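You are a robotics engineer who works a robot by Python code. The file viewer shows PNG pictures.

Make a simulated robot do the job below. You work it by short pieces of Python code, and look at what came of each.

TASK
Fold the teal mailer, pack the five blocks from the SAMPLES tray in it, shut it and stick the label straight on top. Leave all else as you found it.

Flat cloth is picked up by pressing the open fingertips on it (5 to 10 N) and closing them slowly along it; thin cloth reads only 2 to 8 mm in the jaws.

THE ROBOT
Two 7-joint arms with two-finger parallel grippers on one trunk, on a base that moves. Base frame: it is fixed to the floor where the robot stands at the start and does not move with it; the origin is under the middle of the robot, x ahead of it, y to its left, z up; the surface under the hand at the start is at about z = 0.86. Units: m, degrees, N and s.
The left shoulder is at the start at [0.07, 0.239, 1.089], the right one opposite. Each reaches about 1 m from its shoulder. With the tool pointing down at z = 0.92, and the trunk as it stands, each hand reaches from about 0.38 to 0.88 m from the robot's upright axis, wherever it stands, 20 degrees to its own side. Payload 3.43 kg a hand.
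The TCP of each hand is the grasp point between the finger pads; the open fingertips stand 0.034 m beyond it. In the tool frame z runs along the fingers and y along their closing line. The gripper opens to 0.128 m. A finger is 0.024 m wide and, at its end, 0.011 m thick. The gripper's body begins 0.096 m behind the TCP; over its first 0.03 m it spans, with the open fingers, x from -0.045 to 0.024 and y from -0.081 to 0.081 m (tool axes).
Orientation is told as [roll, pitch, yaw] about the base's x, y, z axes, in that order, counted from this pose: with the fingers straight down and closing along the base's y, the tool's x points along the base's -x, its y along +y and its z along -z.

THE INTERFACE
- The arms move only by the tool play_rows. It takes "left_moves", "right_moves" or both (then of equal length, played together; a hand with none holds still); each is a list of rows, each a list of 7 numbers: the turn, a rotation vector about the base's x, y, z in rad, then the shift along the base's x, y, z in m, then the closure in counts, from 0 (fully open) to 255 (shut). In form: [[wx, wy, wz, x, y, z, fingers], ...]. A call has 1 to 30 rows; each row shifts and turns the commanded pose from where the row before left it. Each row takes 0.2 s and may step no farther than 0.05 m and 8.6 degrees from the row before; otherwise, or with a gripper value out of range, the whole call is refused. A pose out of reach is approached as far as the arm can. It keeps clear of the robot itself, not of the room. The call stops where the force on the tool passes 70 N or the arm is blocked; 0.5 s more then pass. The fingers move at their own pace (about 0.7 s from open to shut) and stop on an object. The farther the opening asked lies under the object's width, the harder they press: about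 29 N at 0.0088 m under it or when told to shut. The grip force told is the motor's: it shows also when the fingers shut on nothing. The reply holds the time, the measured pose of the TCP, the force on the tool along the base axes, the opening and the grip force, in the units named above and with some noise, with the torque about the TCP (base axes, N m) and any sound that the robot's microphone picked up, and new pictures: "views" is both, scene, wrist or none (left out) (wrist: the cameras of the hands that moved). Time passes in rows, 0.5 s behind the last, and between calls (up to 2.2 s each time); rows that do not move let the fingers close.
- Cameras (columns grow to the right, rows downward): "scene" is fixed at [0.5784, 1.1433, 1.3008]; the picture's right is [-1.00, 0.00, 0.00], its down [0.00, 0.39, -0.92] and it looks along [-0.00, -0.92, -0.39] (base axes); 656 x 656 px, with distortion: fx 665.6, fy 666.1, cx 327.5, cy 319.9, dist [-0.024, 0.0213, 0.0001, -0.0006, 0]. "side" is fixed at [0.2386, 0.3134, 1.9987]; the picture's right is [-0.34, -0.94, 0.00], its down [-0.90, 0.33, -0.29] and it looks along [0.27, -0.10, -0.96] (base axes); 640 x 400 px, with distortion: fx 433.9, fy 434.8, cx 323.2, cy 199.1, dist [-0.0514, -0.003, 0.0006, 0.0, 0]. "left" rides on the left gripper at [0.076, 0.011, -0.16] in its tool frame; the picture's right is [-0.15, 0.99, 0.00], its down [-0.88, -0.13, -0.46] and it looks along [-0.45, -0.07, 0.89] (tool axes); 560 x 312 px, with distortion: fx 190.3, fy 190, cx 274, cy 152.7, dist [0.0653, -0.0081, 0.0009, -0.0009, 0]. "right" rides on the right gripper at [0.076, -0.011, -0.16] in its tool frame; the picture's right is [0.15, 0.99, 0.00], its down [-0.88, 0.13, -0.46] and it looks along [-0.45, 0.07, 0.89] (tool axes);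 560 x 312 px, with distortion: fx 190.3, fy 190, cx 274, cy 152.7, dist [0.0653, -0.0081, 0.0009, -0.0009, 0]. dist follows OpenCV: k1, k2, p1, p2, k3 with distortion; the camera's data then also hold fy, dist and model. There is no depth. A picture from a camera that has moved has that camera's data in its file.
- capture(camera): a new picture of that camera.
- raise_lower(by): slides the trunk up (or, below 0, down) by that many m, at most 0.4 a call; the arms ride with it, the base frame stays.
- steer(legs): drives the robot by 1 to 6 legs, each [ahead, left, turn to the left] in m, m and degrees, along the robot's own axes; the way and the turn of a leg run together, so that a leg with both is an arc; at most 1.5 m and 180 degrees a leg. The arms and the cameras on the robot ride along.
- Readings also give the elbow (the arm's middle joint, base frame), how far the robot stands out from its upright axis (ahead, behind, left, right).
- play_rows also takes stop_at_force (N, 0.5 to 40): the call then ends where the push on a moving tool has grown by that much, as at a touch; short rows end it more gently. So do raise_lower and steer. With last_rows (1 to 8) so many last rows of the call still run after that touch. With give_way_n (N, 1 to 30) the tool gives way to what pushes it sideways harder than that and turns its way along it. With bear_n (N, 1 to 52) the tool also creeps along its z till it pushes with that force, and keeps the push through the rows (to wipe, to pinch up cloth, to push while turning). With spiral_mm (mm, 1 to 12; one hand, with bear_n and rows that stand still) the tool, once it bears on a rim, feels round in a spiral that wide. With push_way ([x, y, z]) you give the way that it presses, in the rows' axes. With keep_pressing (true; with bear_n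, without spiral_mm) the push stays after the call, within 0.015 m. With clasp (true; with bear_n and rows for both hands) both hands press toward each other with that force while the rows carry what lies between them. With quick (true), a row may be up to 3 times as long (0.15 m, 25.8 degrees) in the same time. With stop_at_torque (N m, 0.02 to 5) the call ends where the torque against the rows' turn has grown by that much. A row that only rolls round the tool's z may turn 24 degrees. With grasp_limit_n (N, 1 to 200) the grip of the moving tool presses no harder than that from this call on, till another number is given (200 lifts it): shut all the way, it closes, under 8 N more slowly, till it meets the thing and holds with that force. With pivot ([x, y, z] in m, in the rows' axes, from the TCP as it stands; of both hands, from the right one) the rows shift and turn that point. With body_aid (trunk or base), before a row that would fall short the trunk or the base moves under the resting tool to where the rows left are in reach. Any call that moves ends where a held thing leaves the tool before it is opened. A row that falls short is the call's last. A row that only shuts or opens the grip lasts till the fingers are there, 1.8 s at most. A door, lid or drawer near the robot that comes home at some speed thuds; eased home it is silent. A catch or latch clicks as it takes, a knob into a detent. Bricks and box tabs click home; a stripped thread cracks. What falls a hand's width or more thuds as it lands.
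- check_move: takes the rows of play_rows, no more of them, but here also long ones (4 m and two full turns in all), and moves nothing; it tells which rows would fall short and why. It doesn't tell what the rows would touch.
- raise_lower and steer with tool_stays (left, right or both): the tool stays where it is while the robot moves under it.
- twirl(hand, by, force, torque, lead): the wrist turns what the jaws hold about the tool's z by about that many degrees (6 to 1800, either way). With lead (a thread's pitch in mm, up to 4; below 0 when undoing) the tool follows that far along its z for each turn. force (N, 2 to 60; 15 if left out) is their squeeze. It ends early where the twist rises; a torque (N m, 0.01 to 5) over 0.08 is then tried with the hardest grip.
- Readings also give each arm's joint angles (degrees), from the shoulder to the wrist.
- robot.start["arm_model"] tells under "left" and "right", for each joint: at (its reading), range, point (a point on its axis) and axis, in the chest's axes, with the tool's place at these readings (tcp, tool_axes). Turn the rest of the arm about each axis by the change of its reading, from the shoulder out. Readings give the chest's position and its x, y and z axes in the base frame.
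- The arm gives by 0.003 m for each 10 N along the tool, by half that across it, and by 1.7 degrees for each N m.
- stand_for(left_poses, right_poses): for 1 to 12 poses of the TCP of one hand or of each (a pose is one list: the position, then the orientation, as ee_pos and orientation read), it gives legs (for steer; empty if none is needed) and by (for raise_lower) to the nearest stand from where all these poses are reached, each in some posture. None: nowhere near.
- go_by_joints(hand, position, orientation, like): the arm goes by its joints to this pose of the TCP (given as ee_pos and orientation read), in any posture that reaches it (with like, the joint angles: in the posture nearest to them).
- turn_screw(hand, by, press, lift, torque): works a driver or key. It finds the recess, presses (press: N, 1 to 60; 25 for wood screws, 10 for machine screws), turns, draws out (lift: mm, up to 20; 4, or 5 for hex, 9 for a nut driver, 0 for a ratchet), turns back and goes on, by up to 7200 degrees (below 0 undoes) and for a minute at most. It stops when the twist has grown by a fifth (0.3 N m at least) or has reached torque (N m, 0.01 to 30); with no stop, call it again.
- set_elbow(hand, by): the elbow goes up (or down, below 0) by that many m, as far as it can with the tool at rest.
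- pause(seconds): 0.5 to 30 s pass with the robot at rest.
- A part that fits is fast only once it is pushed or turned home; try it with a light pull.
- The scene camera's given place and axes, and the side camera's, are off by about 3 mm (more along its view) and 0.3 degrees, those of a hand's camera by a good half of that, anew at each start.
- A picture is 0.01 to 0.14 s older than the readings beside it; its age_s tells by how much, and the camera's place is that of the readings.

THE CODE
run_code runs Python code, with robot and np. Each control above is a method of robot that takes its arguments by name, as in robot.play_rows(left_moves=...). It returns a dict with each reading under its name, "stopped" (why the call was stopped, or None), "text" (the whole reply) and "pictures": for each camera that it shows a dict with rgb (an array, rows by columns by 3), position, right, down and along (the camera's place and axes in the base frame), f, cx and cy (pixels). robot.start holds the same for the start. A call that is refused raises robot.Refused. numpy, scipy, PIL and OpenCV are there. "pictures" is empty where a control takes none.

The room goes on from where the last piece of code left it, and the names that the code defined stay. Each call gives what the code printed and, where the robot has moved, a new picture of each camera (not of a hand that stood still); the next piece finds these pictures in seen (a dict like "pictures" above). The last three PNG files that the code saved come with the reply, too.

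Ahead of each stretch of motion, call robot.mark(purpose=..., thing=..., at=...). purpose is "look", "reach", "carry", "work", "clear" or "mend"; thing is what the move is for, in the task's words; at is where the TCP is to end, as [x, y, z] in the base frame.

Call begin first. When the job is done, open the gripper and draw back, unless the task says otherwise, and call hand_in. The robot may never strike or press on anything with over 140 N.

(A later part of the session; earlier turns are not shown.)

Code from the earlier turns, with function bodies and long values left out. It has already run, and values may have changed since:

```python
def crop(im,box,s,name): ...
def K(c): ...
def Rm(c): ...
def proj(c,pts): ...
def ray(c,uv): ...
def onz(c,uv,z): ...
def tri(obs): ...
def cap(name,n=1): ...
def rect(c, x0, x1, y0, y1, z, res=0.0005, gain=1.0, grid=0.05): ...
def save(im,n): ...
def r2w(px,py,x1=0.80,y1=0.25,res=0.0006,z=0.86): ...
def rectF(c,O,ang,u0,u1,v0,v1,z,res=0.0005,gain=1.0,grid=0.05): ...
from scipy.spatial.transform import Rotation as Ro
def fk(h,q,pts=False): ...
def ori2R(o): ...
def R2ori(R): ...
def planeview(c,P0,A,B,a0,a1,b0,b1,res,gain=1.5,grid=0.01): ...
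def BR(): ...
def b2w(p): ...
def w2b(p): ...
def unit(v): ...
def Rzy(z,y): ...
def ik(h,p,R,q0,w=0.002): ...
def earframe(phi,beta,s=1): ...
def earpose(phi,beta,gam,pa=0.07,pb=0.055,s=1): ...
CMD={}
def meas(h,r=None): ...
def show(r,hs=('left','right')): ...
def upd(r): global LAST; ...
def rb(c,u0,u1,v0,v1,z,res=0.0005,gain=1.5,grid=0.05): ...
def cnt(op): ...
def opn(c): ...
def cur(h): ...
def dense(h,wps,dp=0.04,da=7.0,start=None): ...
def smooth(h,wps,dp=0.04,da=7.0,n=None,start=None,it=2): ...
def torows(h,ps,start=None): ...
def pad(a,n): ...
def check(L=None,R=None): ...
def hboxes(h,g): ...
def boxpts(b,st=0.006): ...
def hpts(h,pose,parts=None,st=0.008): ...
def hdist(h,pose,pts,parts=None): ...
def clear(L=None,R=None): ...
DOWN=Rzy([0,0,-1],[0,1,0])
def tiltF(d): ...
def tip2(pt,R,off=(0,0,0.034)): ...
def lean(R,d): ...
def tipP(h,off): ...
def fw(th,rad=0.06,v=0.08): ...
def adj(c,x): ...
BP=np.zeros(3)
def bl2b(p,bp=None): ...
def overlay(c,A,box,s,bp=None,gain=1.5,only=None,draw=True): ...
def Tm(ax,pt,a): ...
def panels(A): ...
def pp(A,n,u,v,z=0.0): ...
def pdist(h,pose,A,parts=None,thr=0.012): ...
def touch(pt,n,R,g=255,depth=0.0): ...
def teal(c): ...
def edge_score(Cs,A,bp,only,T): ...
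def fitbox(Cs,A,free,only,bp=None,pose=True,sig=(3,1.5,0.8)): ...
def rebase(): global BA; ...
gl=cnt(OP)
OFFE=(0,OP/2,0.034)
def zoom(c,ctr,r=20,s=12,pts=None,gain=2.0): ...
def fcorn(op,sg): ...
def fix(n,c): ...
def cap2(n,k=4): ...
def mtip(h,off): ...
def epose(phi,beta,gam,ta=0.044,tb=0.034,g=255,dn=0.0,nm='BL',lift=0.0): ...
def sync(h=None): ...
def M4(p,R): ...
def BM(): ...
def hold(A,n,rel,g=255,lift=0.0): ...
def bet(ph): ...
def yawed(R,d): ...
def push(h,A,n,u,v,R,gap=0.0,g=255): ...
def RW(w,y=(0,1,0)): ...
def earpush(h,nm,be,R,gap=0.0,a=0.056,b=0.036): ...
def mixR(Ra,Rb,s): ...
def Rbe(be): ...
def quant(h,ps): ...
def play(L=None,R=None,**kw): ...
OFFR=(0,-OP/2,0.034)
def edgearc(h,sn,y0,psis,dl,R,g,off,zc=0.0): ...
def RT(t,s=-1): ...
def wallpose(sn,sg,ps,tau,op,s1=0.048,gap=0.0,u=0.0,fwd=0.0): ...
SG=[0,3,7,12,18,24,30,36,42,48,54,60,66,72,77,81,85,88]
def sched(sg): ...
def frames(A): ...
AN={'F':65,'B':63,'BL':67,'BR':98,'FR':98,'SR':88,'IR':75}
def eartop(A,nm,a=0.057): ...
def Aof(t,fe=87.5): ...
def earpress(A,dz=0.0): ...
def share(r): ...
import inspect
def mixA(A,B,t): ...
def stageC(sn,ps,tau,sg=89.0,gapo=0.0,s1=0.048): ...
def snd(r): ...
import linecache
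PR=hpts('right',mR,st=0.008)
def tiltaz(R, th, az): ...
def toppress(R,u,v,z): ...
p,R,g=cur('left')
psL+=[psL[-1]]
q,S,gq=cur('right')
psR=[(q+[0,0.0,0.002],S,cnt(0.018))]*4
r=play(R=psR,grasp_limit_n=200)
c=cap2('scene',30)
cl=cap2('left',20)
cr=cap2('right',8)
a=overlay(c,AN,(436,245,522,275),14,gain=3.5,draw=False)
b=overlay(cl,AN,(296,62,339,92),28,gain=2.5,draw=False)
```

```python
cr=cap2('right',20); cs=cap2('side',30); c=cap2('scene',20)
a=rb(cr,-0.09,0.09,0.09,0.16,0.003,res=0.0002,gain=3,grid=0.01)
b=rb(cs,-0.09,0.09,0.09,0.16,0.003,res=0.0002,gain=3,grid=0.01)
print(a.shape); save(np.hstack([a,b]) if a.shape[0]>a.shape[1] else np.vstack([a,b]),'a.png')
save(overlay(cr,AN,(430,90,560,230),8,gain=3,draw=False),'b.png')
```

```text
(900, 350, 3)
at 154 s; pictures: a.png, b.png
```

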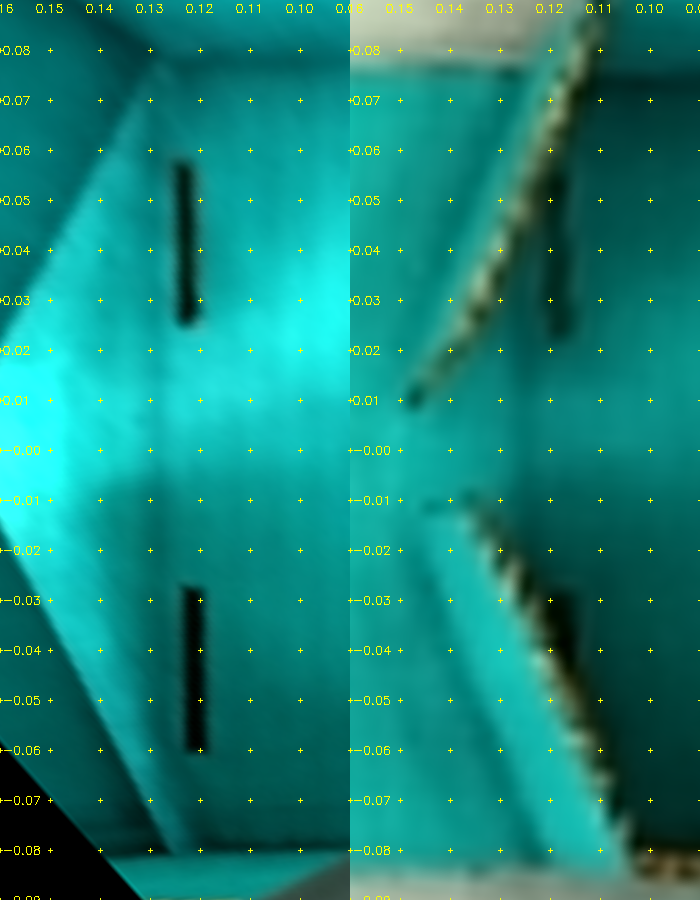

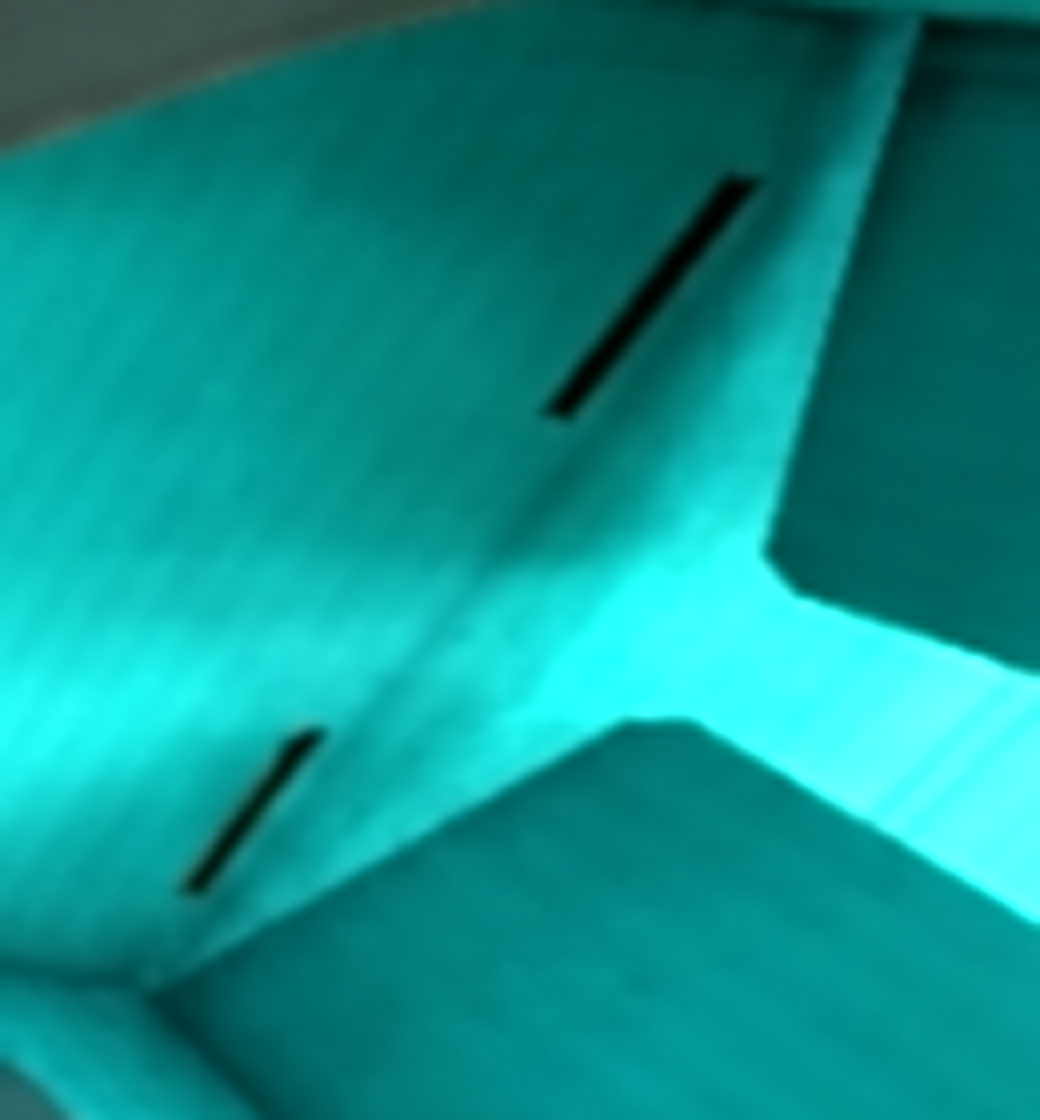

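```python
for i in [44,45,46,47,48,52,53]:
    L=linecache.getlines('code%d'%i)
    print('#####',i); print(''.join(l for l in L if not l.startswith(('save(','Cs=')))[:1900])
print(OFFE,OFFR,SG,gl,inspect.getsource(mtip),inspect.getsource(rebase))
Cs={n:cap2(n,8) for n in ['scene','side']}
A,b=fitbox(Cs,{**AN,'F':84,'B':84,'FL':70,'BL':70},['F','B','FL','BL'],['F','B','FL','BL','lid','WL','WR','tuck','IL','SL','base'],sig=(2,1))
save(overlay(Cs['side'],A,(335,170,555,310),5),'a.png')
```

```text
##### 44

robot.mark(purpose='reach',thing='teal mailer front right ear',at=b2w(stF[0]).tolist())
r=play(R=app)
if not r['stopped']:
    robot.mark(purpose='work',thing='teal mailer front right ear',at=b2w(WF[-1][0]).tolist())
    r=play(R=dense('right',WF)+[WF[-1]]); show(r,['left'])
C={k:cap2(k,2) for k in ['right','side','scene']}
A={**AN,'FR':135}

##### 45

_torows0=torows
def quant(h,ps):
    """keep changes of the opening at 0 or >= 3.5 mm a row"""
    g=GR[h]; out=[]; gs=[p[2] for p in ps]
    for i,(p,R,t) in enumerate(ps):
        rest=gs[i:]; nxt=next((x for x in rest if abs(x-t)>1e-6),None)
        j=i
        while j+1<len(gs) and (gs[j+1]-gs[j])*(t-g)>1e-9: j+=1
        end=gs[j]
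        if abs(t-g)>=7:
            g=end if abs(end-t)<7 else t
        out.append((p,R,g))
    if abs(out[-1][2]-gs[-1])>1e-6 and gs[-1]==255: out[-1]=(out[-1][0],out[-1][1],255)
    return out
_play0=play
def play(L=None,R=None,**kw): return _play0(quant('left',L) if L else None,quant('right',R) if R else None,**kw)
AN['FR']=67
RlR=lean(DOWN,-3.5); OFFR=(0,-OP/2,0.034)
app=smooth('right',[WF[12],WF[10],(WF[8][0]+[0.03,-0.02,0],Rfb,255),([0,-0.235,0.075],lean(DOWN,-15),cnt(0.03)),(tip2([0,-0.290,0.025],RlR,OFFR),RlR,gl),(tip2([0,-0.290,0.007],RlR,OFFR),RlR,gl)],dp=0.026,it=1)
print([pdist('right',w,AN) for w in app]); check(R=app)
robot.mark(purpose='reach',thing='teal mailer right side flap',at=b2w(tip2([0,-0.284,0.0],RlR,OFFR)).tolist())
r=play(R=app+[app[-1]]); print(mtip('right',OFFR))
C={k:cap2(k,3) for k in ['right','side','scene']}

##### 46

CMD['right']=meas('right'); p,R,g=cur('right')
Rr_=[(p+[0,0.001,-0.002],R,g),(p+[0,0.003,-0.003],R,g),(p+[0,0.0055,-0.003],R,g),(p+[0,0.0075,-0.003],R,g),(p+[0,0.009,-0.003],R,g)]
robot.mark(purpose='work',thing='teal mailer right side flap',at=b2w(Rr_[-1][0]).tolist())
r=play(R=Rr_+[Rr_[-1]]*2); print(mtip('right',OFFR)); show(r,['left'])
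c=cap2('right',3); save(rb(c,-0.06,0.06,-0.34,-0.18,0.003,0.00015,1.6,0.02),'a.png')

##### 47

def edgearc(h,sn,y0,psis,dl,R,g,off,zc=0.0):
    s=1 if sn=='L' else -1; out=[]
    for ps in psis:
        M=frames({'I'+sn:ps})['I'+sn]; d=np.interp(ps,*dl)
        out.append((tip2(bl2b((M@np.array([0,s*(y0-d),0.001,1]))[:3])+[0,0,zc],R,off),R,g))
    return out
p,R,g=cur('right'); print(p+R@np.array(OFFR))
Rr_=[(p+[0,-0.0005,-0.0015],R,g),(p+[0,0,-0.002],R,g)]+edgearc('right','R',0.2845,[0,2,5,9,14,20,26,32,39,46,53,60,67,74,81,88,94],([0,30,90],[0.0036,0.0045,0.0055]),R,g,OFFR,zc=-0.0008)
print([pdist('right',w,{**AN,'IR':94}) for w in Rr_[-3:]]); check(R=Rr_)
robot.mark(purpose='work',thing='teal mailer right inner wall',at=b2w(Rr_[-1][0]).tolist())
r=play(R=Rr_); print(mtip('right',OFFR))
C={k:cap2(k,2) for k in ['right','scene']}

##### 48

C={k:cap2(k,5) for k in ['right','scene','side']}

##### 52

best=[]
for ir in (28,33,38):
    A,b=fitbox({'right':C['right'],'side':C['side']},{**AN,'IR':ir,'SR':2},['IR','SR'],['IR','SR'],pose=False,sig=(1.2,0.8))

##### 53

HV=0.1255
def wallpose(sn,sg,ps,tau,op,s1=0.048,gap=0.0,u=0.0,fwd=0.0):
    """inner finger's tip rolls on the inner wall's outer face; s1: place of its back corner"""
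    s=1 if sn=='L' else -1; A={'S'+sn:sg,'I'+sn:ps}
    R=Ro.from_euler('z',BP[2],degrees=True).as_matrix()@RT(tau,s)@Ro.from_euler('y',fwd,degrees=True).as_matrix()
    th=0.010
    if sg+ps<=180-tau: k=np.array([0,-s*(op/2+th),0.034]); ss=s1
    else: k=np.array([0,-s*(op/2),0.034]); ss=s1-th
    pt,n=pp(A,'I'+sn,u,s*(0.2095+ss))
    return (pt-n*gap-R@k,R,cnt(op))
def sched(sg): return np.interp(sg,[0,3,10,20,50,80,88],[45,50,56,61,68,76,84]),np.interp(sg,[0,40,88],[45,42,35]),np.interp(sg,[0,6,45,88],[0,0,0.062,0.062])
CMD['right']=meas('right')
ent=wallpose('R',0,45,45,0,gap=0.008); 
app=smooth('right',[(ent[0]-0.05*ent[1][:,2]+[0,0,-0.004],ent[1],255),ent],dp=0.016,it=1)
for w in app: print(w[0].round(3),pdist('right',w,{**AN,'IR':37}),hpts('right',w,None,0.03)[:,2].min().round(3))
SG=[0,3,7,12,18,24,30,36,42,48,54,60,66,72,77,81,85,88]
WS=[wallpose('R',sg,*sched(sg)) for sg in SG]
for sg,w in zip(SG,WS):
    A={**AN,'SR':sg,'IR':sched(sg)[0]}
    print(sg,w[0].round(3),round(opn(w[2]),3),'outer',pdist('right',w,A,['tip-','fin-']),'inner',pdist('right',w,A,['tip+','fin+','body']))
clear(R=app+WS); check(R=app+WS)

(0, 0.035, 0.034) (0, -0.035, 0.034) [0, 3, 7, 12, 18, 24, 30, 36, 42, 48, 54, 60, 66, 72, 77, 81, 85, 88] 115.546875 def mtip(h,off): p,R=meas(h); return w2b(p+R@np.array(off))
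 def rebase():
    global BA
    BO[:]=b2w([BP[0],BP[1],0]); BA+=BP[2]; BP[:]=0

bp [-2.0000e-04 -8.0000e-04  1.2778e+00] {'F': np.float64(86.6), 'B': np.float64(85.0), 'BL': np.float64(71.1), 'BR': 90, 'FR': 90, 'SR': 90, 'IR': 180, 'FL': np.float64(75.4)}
at 154 s; pictures: a.png
```

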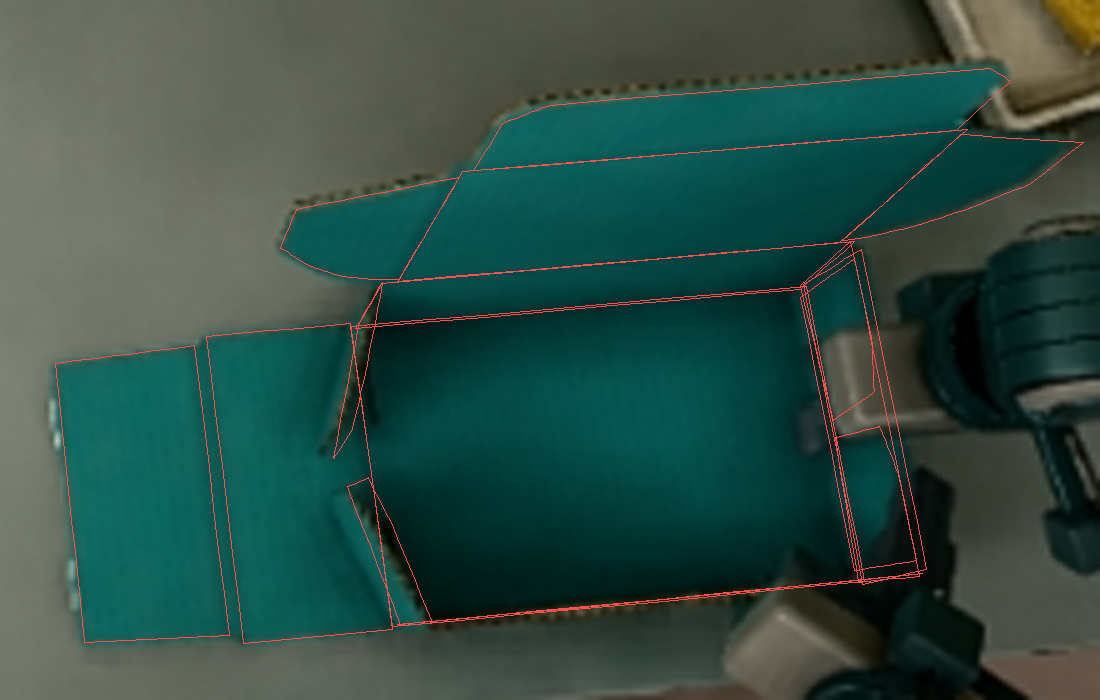

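```python
BP[:]=[-0.0005,-0.0005,1.2]
AN.update(F=85.5,B=85,FL=73,BL=71,FR=90,BR=90,SR=90,IR=180)
RlL=yawed(lean(DOWN,3.5),BP[2])
print(RlL.round(3))
CMD['left']=meas('left'); p,R,g=cur('left')
def rmix(Ra,Rb,t): return Ro.from_rotvec(t*Ro.from_matrix(Rb@Ra.T).as_rotvec()).as_matrix()@Ra
e=lambda v,z: tip2(bl2b([0,v,z]),RlL,OFFE)
W=[(p+[-0.006,0.03,0.025],R,255),(np.array([-0.05,0.06,0.155]),rmix(R,RlL,0.5),cnt(0.02)),(np.array([-0.02,0.2,0.135]),rmix(R,RlL,0.92),cnt(0.06)),(e(0.293,0.04),RlL,gl),(e(0.292,0.022),RlL,gl),(e(0.291,0.006),RlL,gl)]
L=smooth('left',W,dp=0.038,it=1); L+=[L[-1]]
print(len(L),min(hdist('left',q,PR)[0] for q in L),[pdist('left',q,AN,thr=0.01) for q in L])
q,S,gq=cur('right')
Rr=[(q+[0,-0.0003,0],S,255)]*6+[(q+[0,-0.0003,-0.002],S,255),(q+[0,-0.0003,-0.004],S,255),(q+[0,-0.0003,-0.006],S,255)]
DL=([0,30,90],[0.0062,0.007,0.008])
check(L+edgearc('left','L',0.2845,[20,40,60,80,94],DL,RlL,gl,OFFE)+[wallpose('L',0,45,45,0,gap=0.018)]+[wallpose('L',sg,*sched(sg)) for sg in SG[::3]])
```

```text
[[-1.    -0.021  0.001]
 [-0.021  0.998 -0.061]
 [ 0.    -0.061 -0.998]]
14 0.0202 [{}, {}, {}, {}, {}, {}, {}, {}, {}, {}, {}, {}, {'IL': (0.0068, 'tip+')}, {'IL': (0.0068, 'tip+')}]
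check(26): every row is in reach
at 154 s; pictures: scene, side
```

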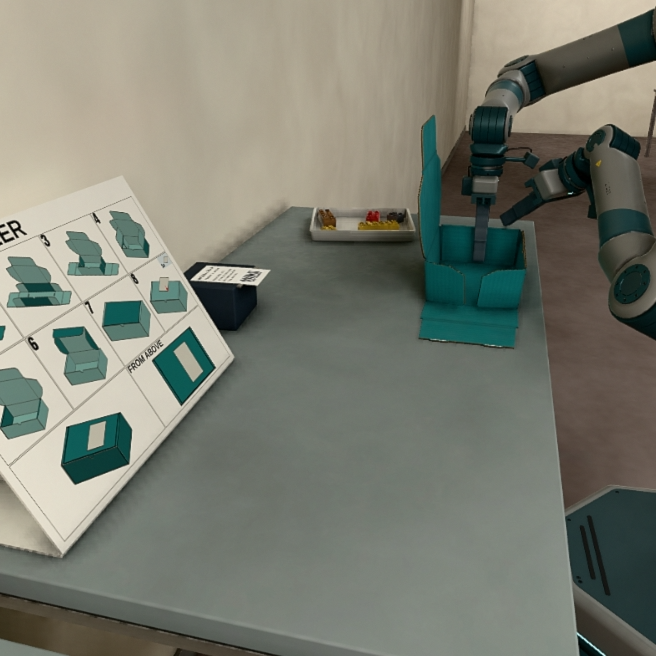

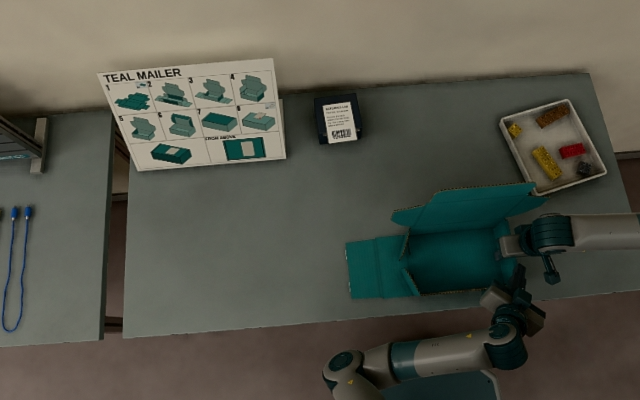

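```python
robot.mark(purpose='reach',thing='left side flap of the mailer',at=list(map(float,b2w(e(0.285,0.0)))))
r=play(L=L,R=Rr); snd(r); print(mtip('left',OFFE), r['right_mean force'])
c=cap2('left',4); save(rb(c,-0.07,0.06,0.18,0.34,0.003,0.00015,1.6,0.02),'a.png')
```

```text
t 157.7 stopped: None
  left p [-0.0024  0.2576  0.0444] z [ 0.005 -0.066 -0.998] y [-0.021  0.998 -0.066] dmm [3.5 0.1 2.3] F [0.1 0.1 0. ] M [0.02 0.01 0.01] op 0.0698 gf 0.1 q [ 42  45 -58 112  60 -93  53]
  right p [ 0.0008 -0.1234  0.0452] z [ 0.004 -0.003 -1.   ] y [-0.018  1.    -0.003] dmm [0.6 0.9 4.1] F [-1.3 -1.  11. ] M [-0.01 -0.81 -0.09] op 0.0089 gf 28.8 q [  68   35  -95  114 -114   82  -96]
   ["left joints allow a turn about the tool's z of: [230.0, -130.0]", "right joints allow a turn about the tool's z of: [290.0, -80.0]"]
Traceback (most recent call last):
  File "code93", line 2, in <module>
    r=play(L=L,R=Rr); snd(r); print(mtip('left',OFFE), r['right_mean force'])
                                                       ~^^^^^^^^^^^^^^^^^^^^
KeyError: 'right_mean force'
at 158 s; pictures: scene, right, left, side
```

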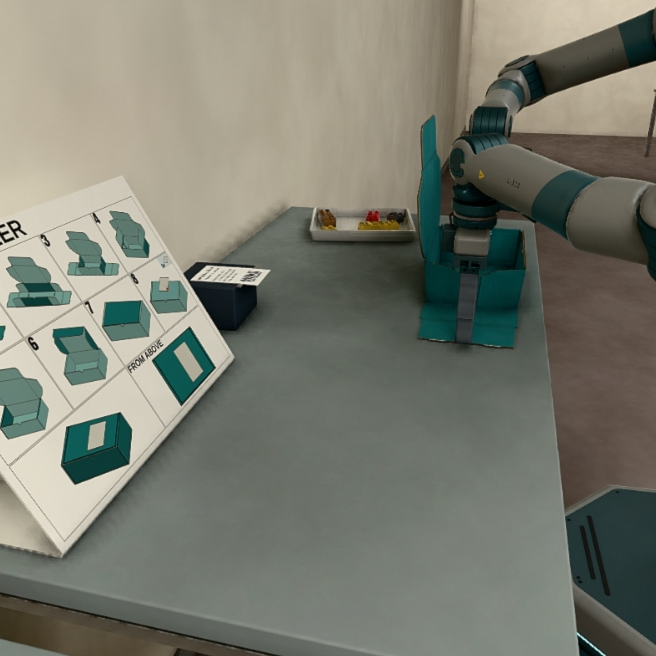

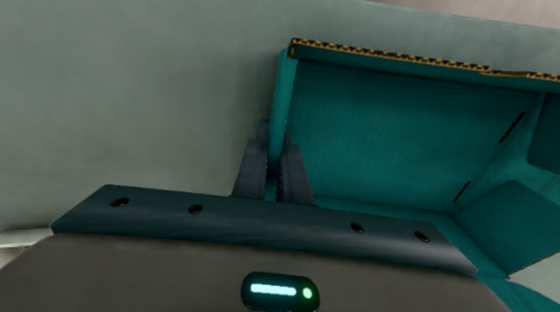

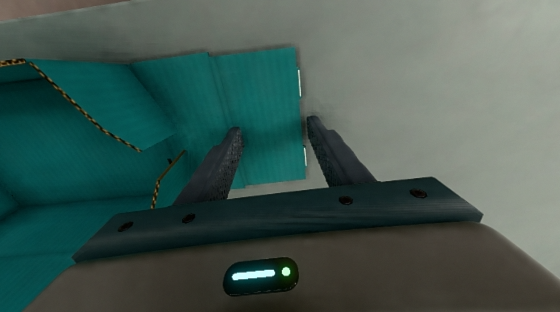

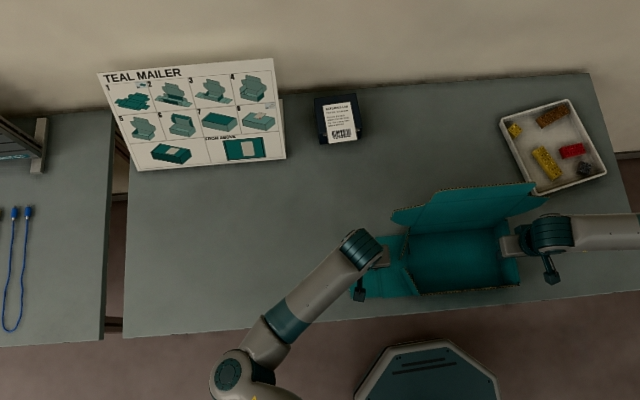

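```python
print(mtip('left',OFFE))
c=cap2('left',6); save(rb(c,-0.09,0.09,0.18,0.34,0.003,0.00018,1.6,0.02),'a.png')
save(overlay(c,AN,(280,50,330,180),9,gain=1.6,draw=False),'b.png')
A,b=fitbox({'left':c},AN,[],['IL','SL'],sig=(1.5,0.8))
```

```text
[-0.00294756  0.29031286  0.00815538]
bp [-1.600e-03  6.000e-04  9.261e-01] {'F': 85.5, 'B': 85, 'BL': 71, 'BR': 90, 'FR': 90, 'SR': 90, 'IR': 180, 'FL': 73}
at 158 s; pictures: a.png, b.png
```

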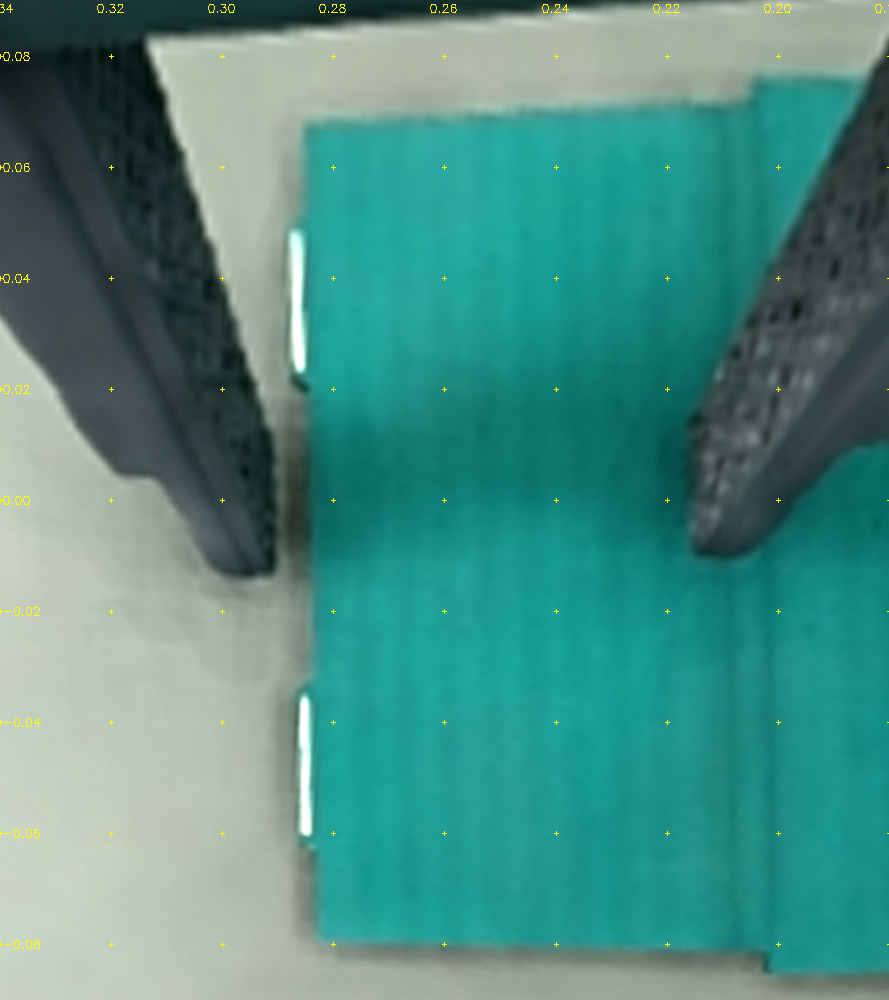

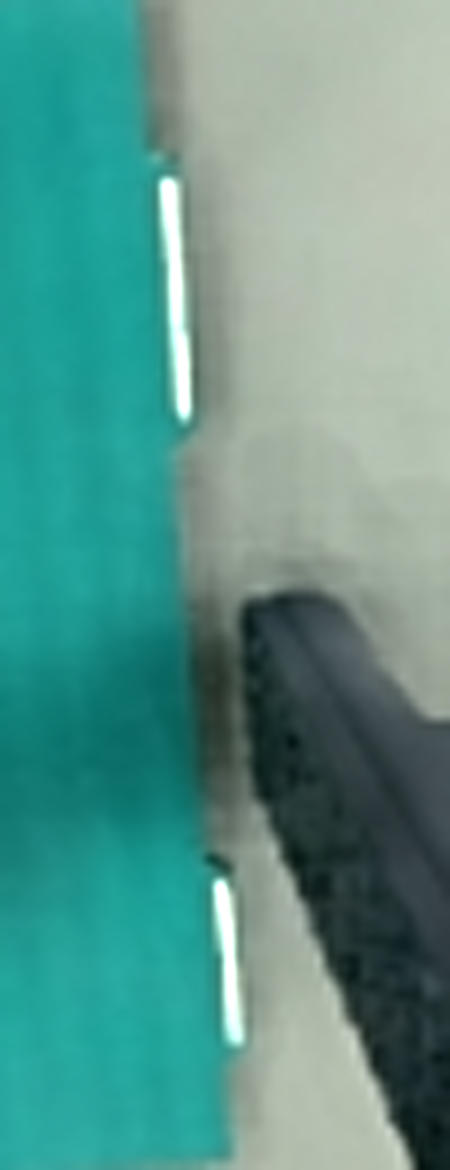

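```python
BP[:]=[-0.0008,-0.0005,1.0]
CMD['left']=meas('left'); p,R,g=cur('left')
robot.mark(purpose='reach',thing='left side flap of the mailer',at=list(map(float,b2w(e(0.285,0.0)))))
r=play(L=[(p+[-0.001,-0.0005,-0.005],R,g)]*4,bear_n=4,push_way=[0,0,-1]); t0=mtip('left',OFFE); print(t0); show(r,['right'])
CMD['left']=meas('left'); p,R,g=cur('left')
d=t0[1]-0.284+0.0065
L=[(p+[0,-d*f,z],R,g) for f,z in ((0.15,-0.001),(0.37,-0.0012),(0.6,-0.0012),(0.82,-0.0012),(1,-0.001))]
robot.mark(purpose='work',thing='left inner wall of the mailer',at=list(map(float,b2w([0,0.171,0.112]))))
r=play(L=L+[L[-1]]); print(mtip('left',OFFE)); show(r,['right'])
Fv=(np.array(r['left_ft_force'])@BR())[1]
if Fv>5:
    L=edgearc('left','L',0.2845,[1,3,6,10,15,20,26],DL,R,g,OFFE,zc=-0.0005)
    r=play(L=L); print(mtip('left',OFFE))
    Cm={k:cap2(k,1) for k in ['left','scene']}
    if np.linalg.norm(r['left_ft_force'])>3:
        L=edgearc('left','L',0.2845,[32,39,46,53,60,67,74,81,88,94],DL,R,g,OFFE,zc=-0.0012)
        r=play(L=L); print(mtip('left',OFFE)); show(r,['right'])
    save(overlay(Cm['left'],{**AN,'IL':26},(100,0,400,230),4),'c.png')
```

```text
t 158.7 stopped: None
  left p [-0.0034  0.2562  0.0377] z [ 0.005 -0.061 -0.998] y [-0.021  0.998 -0.061] dmm [-0.  -0.9 -1.7] F [-0.4 -1.2  5.1] M [0.25 0.12 0.02] op 0.0697 gf 0.0 q [ 42  44 -58 111  60 -93  53]
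   ["left joints allow a turn about the tool's z of: [230.0, -140.0]"]
[-0.00399711  0.28906059  0.00162694]
t 158.7 stopped: None
  right p [ 0.0007 -0.1233  0.0451] z [ 0.004 -0.002 -1.   ] y [-0.018  1.    -0.002] dmm [0.5 1.  4. ] F [-0.4 -0.7 10.2] M [ 0.02 -0.83 -0.11] op 0.0089 gf 28.9 q [  68   35  -95  114 -114   82  -96]
   ["left joints allow a turn about the tool's z of: [230.0, -140.0]"]
t 160.1 stopped: None
  left p [-0.0034  0.2508  0.036 ] z [ 0.004 -0.044 -0.999] y [-0.019  0.999 -0.044] dmm [ 0.1  6.2 -0.7] F [0.3 9.2 6.6] M [ 0.65  0.07 -0.06] op 0.0715 gf 4.6 q [ 42  43 -59 111  58 -94  54]
   ["left joints allow a turn about the tool's z of: [230.0, -130.0]"]
[-0.00387526  0.28430134  0.0005059 ]
t 160.1 stopped: None
  right p [-1.000e-04 -1.232e-01  4.500e-02] z [ 0.004 -0.003 -1.   ] y [-0.018  1.    -0.003] dmm [-0.3  1.1  3.9] F [ 1.9 -2.5 11.2] M [-0.04  0.51  0.06] op 0.0089 gf 28.5 q [  68   35  -95  114 -114   82  -96]
   ["left joints allow a turn about the tool's z of: [230.0, -130.0]"]
t 162.0 stopped: None
  left p [-0.0054  0.2421  0.0648] z [ 0.005 -0.049 -0.999] y [-0.023  0.999 -0.049] dmm [-0.5  4.6 -3.3] F [1.1 9.2 1.6] M [ 0.42  0.02 -0.01] op 0.0713 gf 5.5 q [ 44  43 -58 114  61 -97  56]
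   ["left joints allow a turn about the tool's z of: [240.0, -130.0]"]
[-0.00608138  0.27540591  0.02913107]
t 164.6 stopped: None
  left p [-0.003   0.17    0.1126] z [ 0.003 -0.049 -0.999] y [-0.021  0.999 -0.049] dmm [ 0.8 -0.1  3.8] F [ 0.1  0.8 13.4] M [0.49 0.21 0.02] op 0.0697 gf 0.1 q [  52   36  -62  116   64 -102   67]
   ["left joints allow a turn about the tool's z of: [250.0, -110.0]"]
[-0.00363708  0.20331707  0.0769309 ]
t 164.6 stopped: None
  right p [-0.0004 -0.1253  0.0444] z [ 0.002 -0.002 -1.   ] y [-0.019  1.    -0.002] dmm [-0.6 -1.   3.3] F [ 0.8 -2.8 11.1] M [-0.07  0.32  0.11] op 0.0089 gf 29.0 q [  68   35  -95  114 -114   82  -96]
   ["left joints allow a turn about the tool's z of: [250.0, -110.0]"]
at 165 s; pictures: scene, left, side, c.png
```

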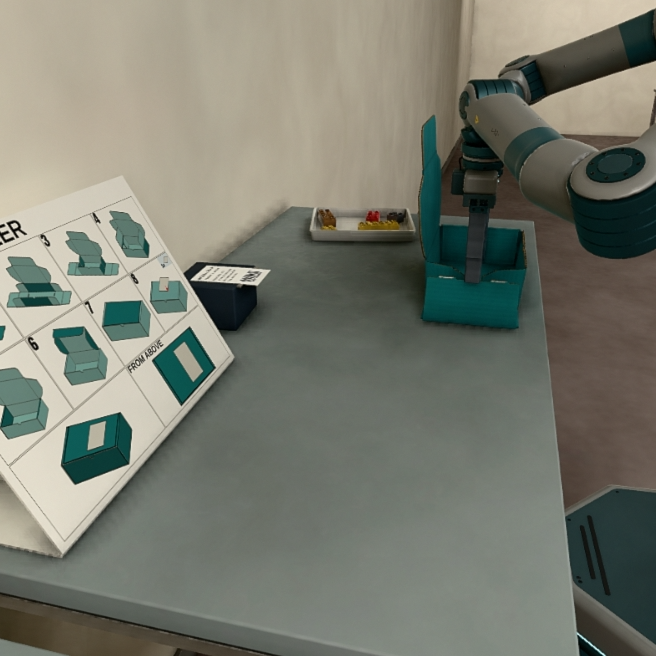

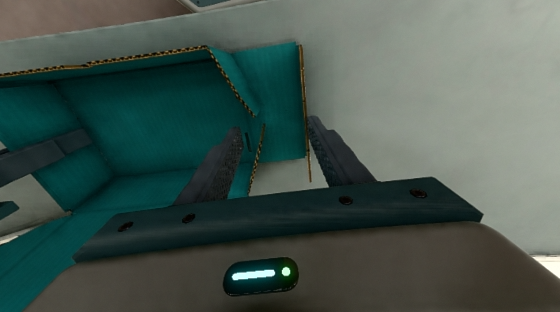

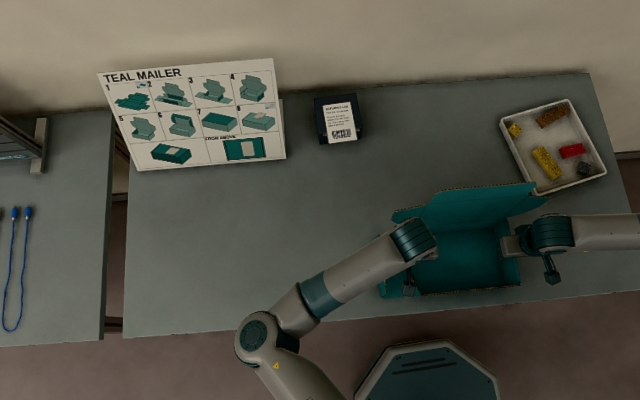

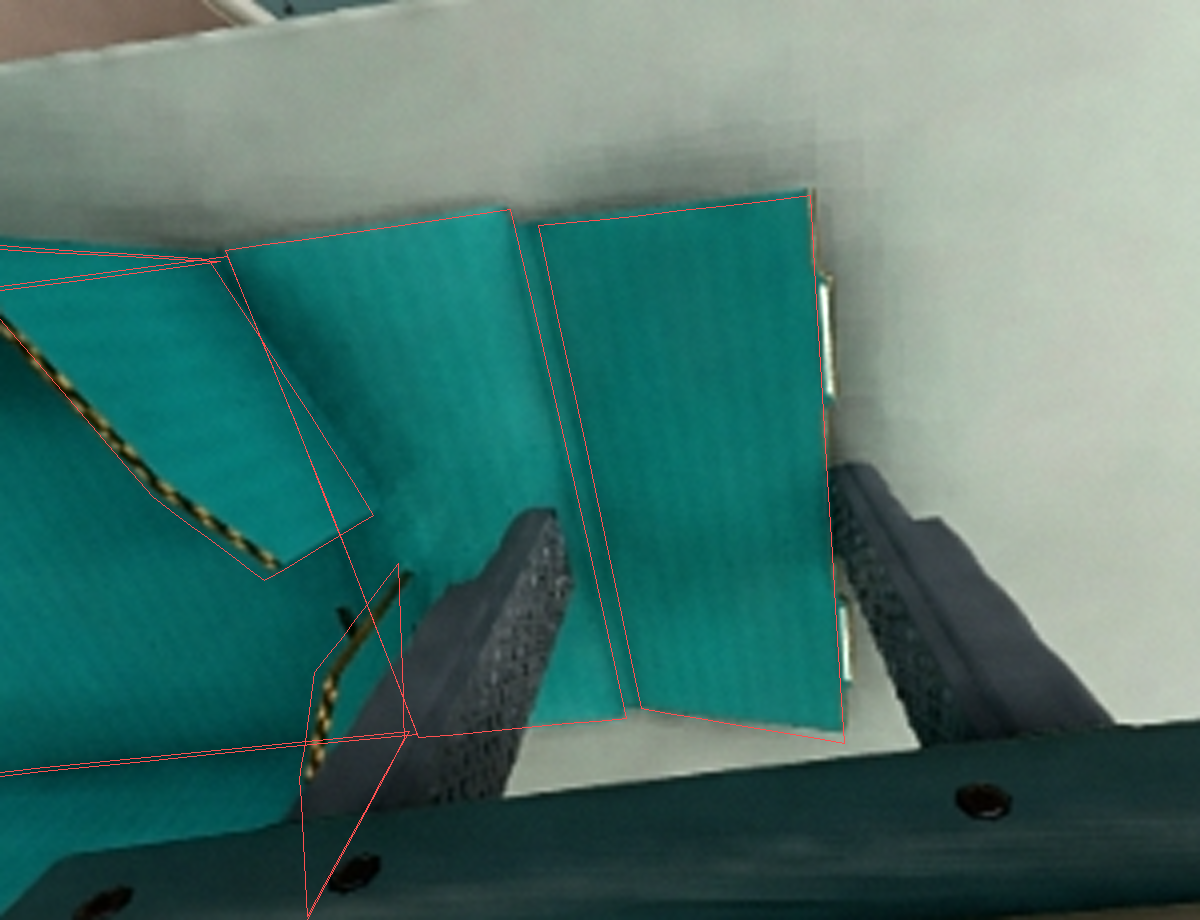

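```python
sync('left'); CMD['left']=meas('left'); p,R,g=cur('left')
RTl=lambda t: yawed(RT(t,1),BP[2])
tp=lambda v,z,t,off=(0,0,0.034): tip2(bl2b([0,v,z]),RTl(t),off)
W=[(tp(0.222,0.071,9,OFFE),RTl(9),gl),(tp(0.245,0.061,16,OFFE),RTl(16),gl),(tp(0.266,0.053,23,OFFE),RTl(23),gl),(tp(0.285,0.056,30,OFFE),RTl(30),gl)]
L=dense('left',W,dp=0.02)
W2=[(tp(0.283,0.072,38),RTl(38),cnt(0.035)),(tp(0.293,0.060,45),RTl(45),255)]
L+=dense('left',W2,dp=0.02,start=L[-1])
ent=wallpose('L',0,45,45,0,gap=0.018); pre=(ent[0]-0.04*ent[1][:,2],ent[1],255)
print('pre tip',pre[0]+0.034*pre[1][:,2],'ent tip',ent[0]+0.034*ent[1][:,2])
for w in L: print(w[0].round(3),pdist('left',w,{**AN,'IL':40,'SL':2}))
check(L)
robot.mark(purpose='reach',thing='left side wall of the mailer',at=list(map(float,b2w(ent[0]))))
r=play(L=L+[L[-1]]); show(r,['right'])
C={k:cap2(k,3) for k in ['left','scene','side']}
for il in (30,40):
    A,b=fitbox({'left':C['left'],'scene':C['scene']},{**AN,'IL':il,'SL':2},['IL','SL'],['IL','SL'],pose=False,sig=(1.2,0.8))
save(overlay(C['left'],A,(100,0,400,230),4),'a.png'); save(overlay(C['scene'],A,(400,200,540,360),6),'b.png')
```

```text
pre tip [-0.00590245  0.29181903  0.0456735 ] ent tip [-0.00540882  0.26353907  0.01738923]
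[-0.004  0.181  0.111] {'FL': (0.0115, 'tip-'), 'BL': (0.0114, 'tip-')}
[-0.004  0.192  0.11 ] {}
[-0.004  0.206  0.107] {}
[-0.005  0.22   0.103] {'IL': (0.0056, 'tip+')}
[-0.005  0.233  0.101] {'IL': (-0.0039, 'tip+')}
[-0.005  0.247  0.098] {'IL': (0.0013, 'tip+')}
[-0.005  0.259  0.1  ] {'IL': (0.0097, 'tip+')}
[-0.006  0.271  0.103] {}
[-0.006  0.287  0.101] {}
[-0.006  0.303  0.099] {}
[-0.006  0.316  0.084] {}
check(11): every row is in reach
t 167.6 stopped: None
  left p [-0.0064  0.3181  0.0769] z [ 0.015 -0.72  -0.693] y [-0.012  0.693 -0.721] dmm [-0.1  1.6 -7.1] F [-1.1 -0.6  0. ] M [-0.   -0.03 -0.02] op 0.0002 gf 22.9 q [ 28  58 -40  96 106 -71  13]
   ["left joints allow a turn about the tool's z of: [180.0, -160.0]"]
t 167.6 stopped: None
  right p [-0.0002 -0.1243  0.0464] z [ 0.002 -0.003 -1.   ] y [-0.018  1.    -0.003] dmm [-0.5 -0.   5.3] F [-0.7 -2.3 10.8] M [ 0.02 -0.83 -0.13] op 0.0089 gf 29.1 q [  68   35  -95  114 -114   82  -96]
   ["left joints allow a turn about the tool's z of: [180.0, -160.0]"]
bp [-8.e-04 -5.e-04  1.e+00] {'F': 85.5, 'B': 85, 'BL': 71, 'BR': 90, 'FR': 90, 'SR': 90, 'IR': 180, 'FL': 73, 'IL': np.float64(32.9), 'SL': np.float64(1.0)}
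bp [-8.e-04 -5.e-04  1.e+00] {'F': 85.5, 'B': 85, 'BL': 71, 'BR': 90, 'FR': 90, 'SR': 90, 'IR': 180, 'FL': 73, 'IL': np.float64(36.7), 'SL': np.float64(0.8)}
at 168 s; pictures: scene, left, side, a.png, b.png
```

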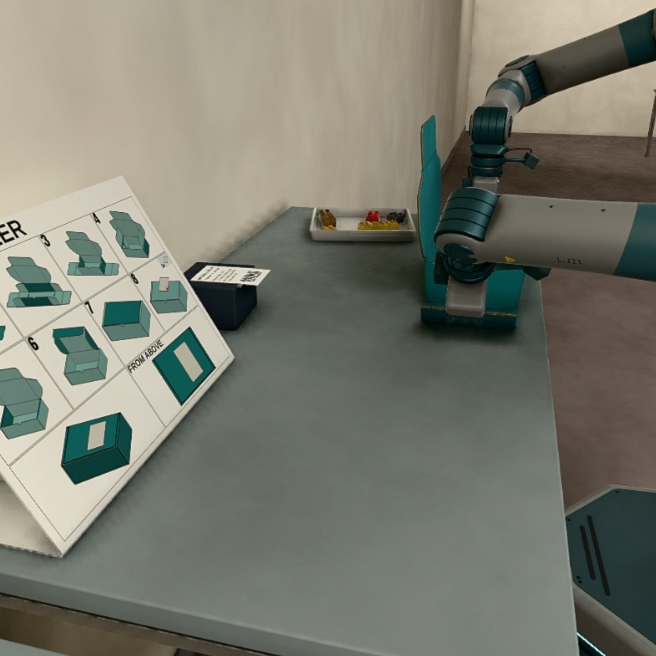

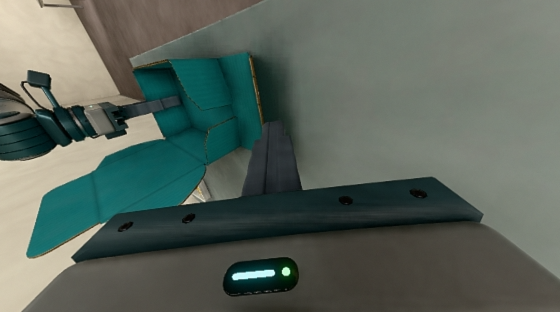

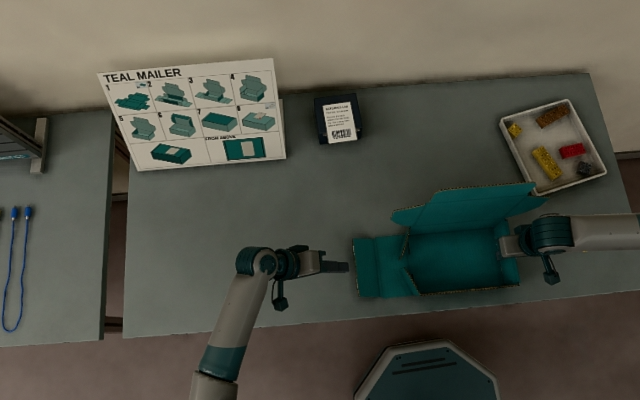

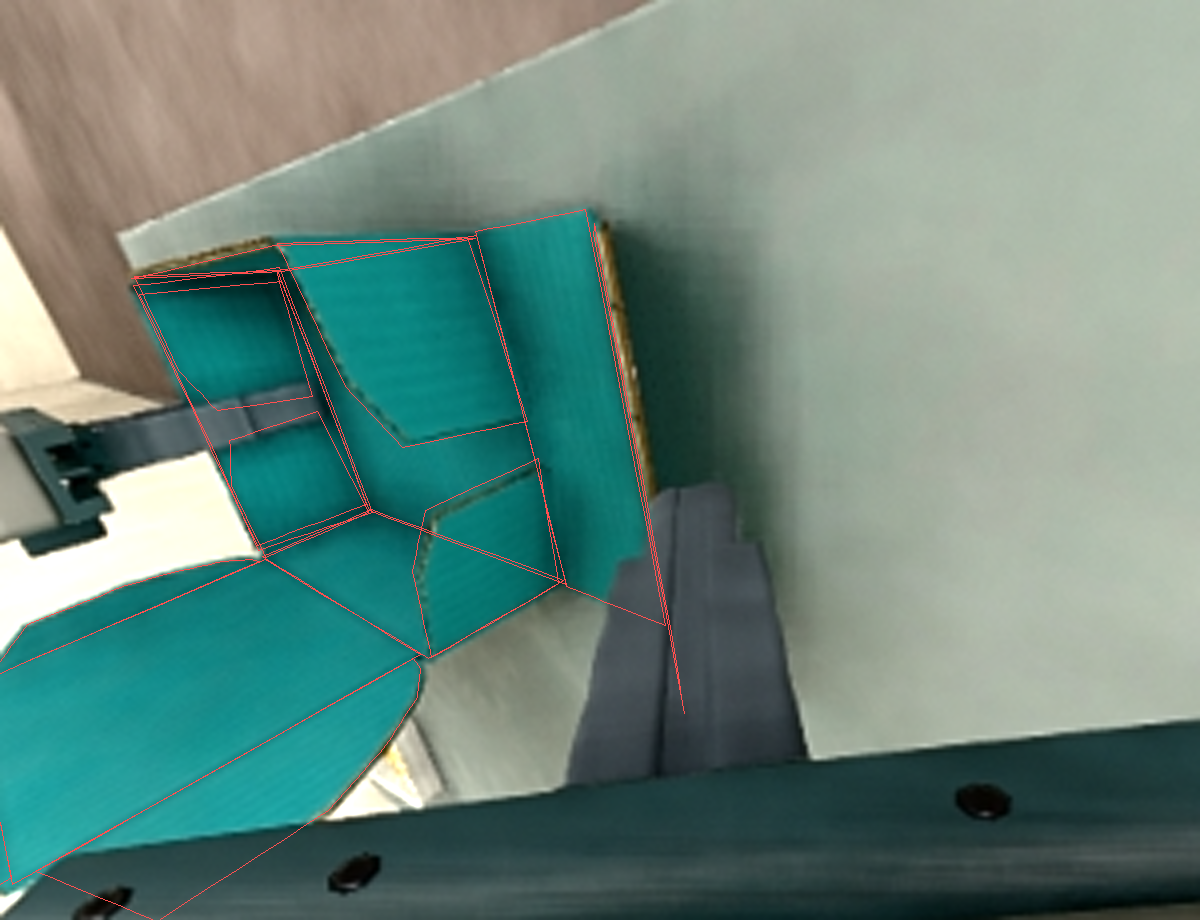

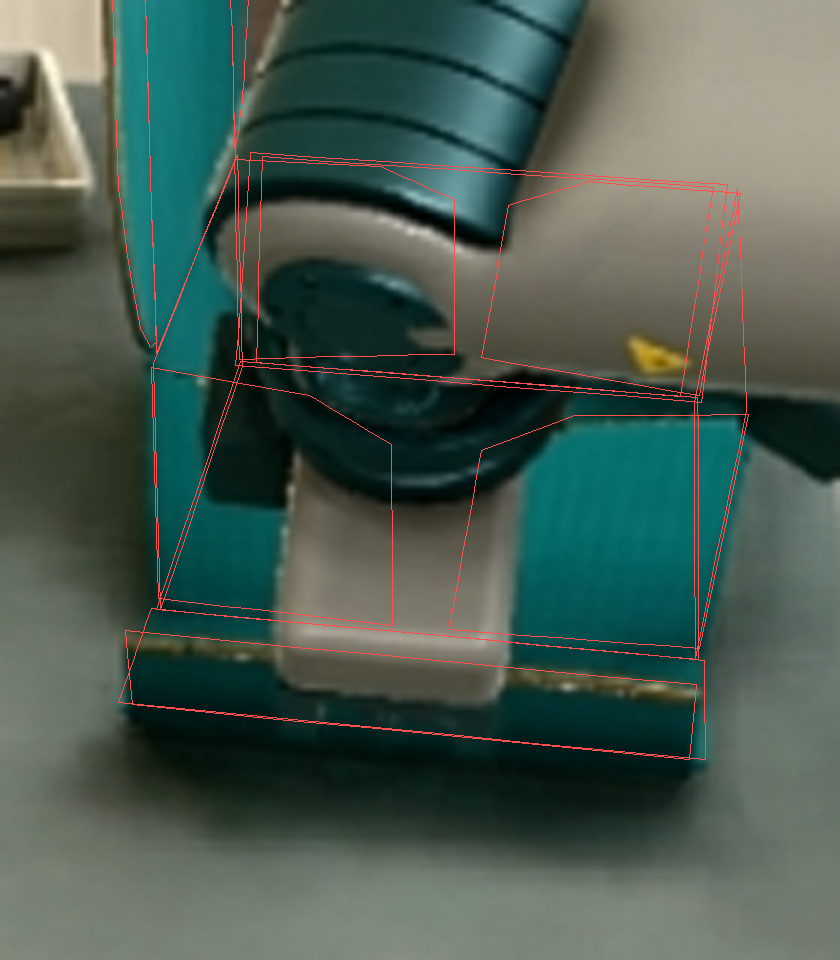

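```python
CMD['left']=meas('left')
WS=[wallpose('L',sg,*sched(sg)) for sg in SG]
app=dense('left',[(ent[0]-0.03*ent[1][:,2]+[0,0,-0.001],ent[1],255),ent,wallpose('L',0,45,45,0,gap=0.009)],dp=0.016)
for w in app: print(w[0].round(3),pdist('left',w,{**AN,'IL':34}),hpts('left',w,None,0.03)[:,2].min().round(3))
check(app+WS)
robot.mark(purpose='work',thing='left side wall of the mailer',at=list(map(float,b2w(WS[-1][0]))))
r=play(L=app+WS[:14]); show(r,['right']); snd(r)
C={k:cap2(k,2) for k in ['left','scene','side']}
A,b=fitbox({'left':C['left'],'side':C['side']},{**AN,'SL':72,'IL':72},['IL','SL'],['IL','SL'],pose=False,sig=(2,1))
save(overlay(C['left'],A,(100,0,400,230),4),'a.png')
```

```text
[-0.006  0.313  0.069] {'IL': (0.0119, 'tip-')} 0.038
[-0.006  0.309  0.062] {'IL': (0.0048, 'tip-')} 0.03
[-0.006  0.298  0.052] {'IL': (0.0025, 'tip-')} 0.02
[-0.006  0.288  0.041] {'IL': (0.0022, 'tip-')} 0.01
[-0.006  0.281  0.048] {'IL': (-0.0068, 'tip-')} 0.016
check(23): every row is in reach
t 172.0 stopped: None
  left p [-0.0037  0.1589  0.1149] z [ 0.008 -0.603 -0.798] y [-0.014  0.797 -0.603] dmm [-0.1 -0.6  0.4] F [0.1 1.9 0.5] M [ 0.09 -0.   -0.01] op 0.0573 gf 0.9 q [ 39  46 -50 113  84 -73  47]
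   ["left joints allow a turn about the tool's z of: [220.0, -120.0]"]
t 172.0 stopped: None
  right p [-0.0003 -0.1244  0.0461] z [ 0.004 -0.002 -1.   ] y [-0.018  1.    -0.002] dmm [-0.5 -0.1  5. ] F [-1.6 -2.2 10. ] M [-0.01 -0.63 -0.01] op 0.0089 gf 28.9 q [  68   35  -95  114 -115   82  -95]
   ["left joints allow a turn about the tool's z of: [220.0, -120.0]"]
bp [-8.e-04 -5.e-04  1.e+00] {'F': 85.5, 'B': 85, 'BL': 71, 'BR': 90, 'FR': 90, 'SR': 90, 'IR': 180, 'FL': 73, 'SL': np.float64(66.0), 'IL': np.float64(55.5)}
at 172 s; pictures: scene, left, side, a.png
```

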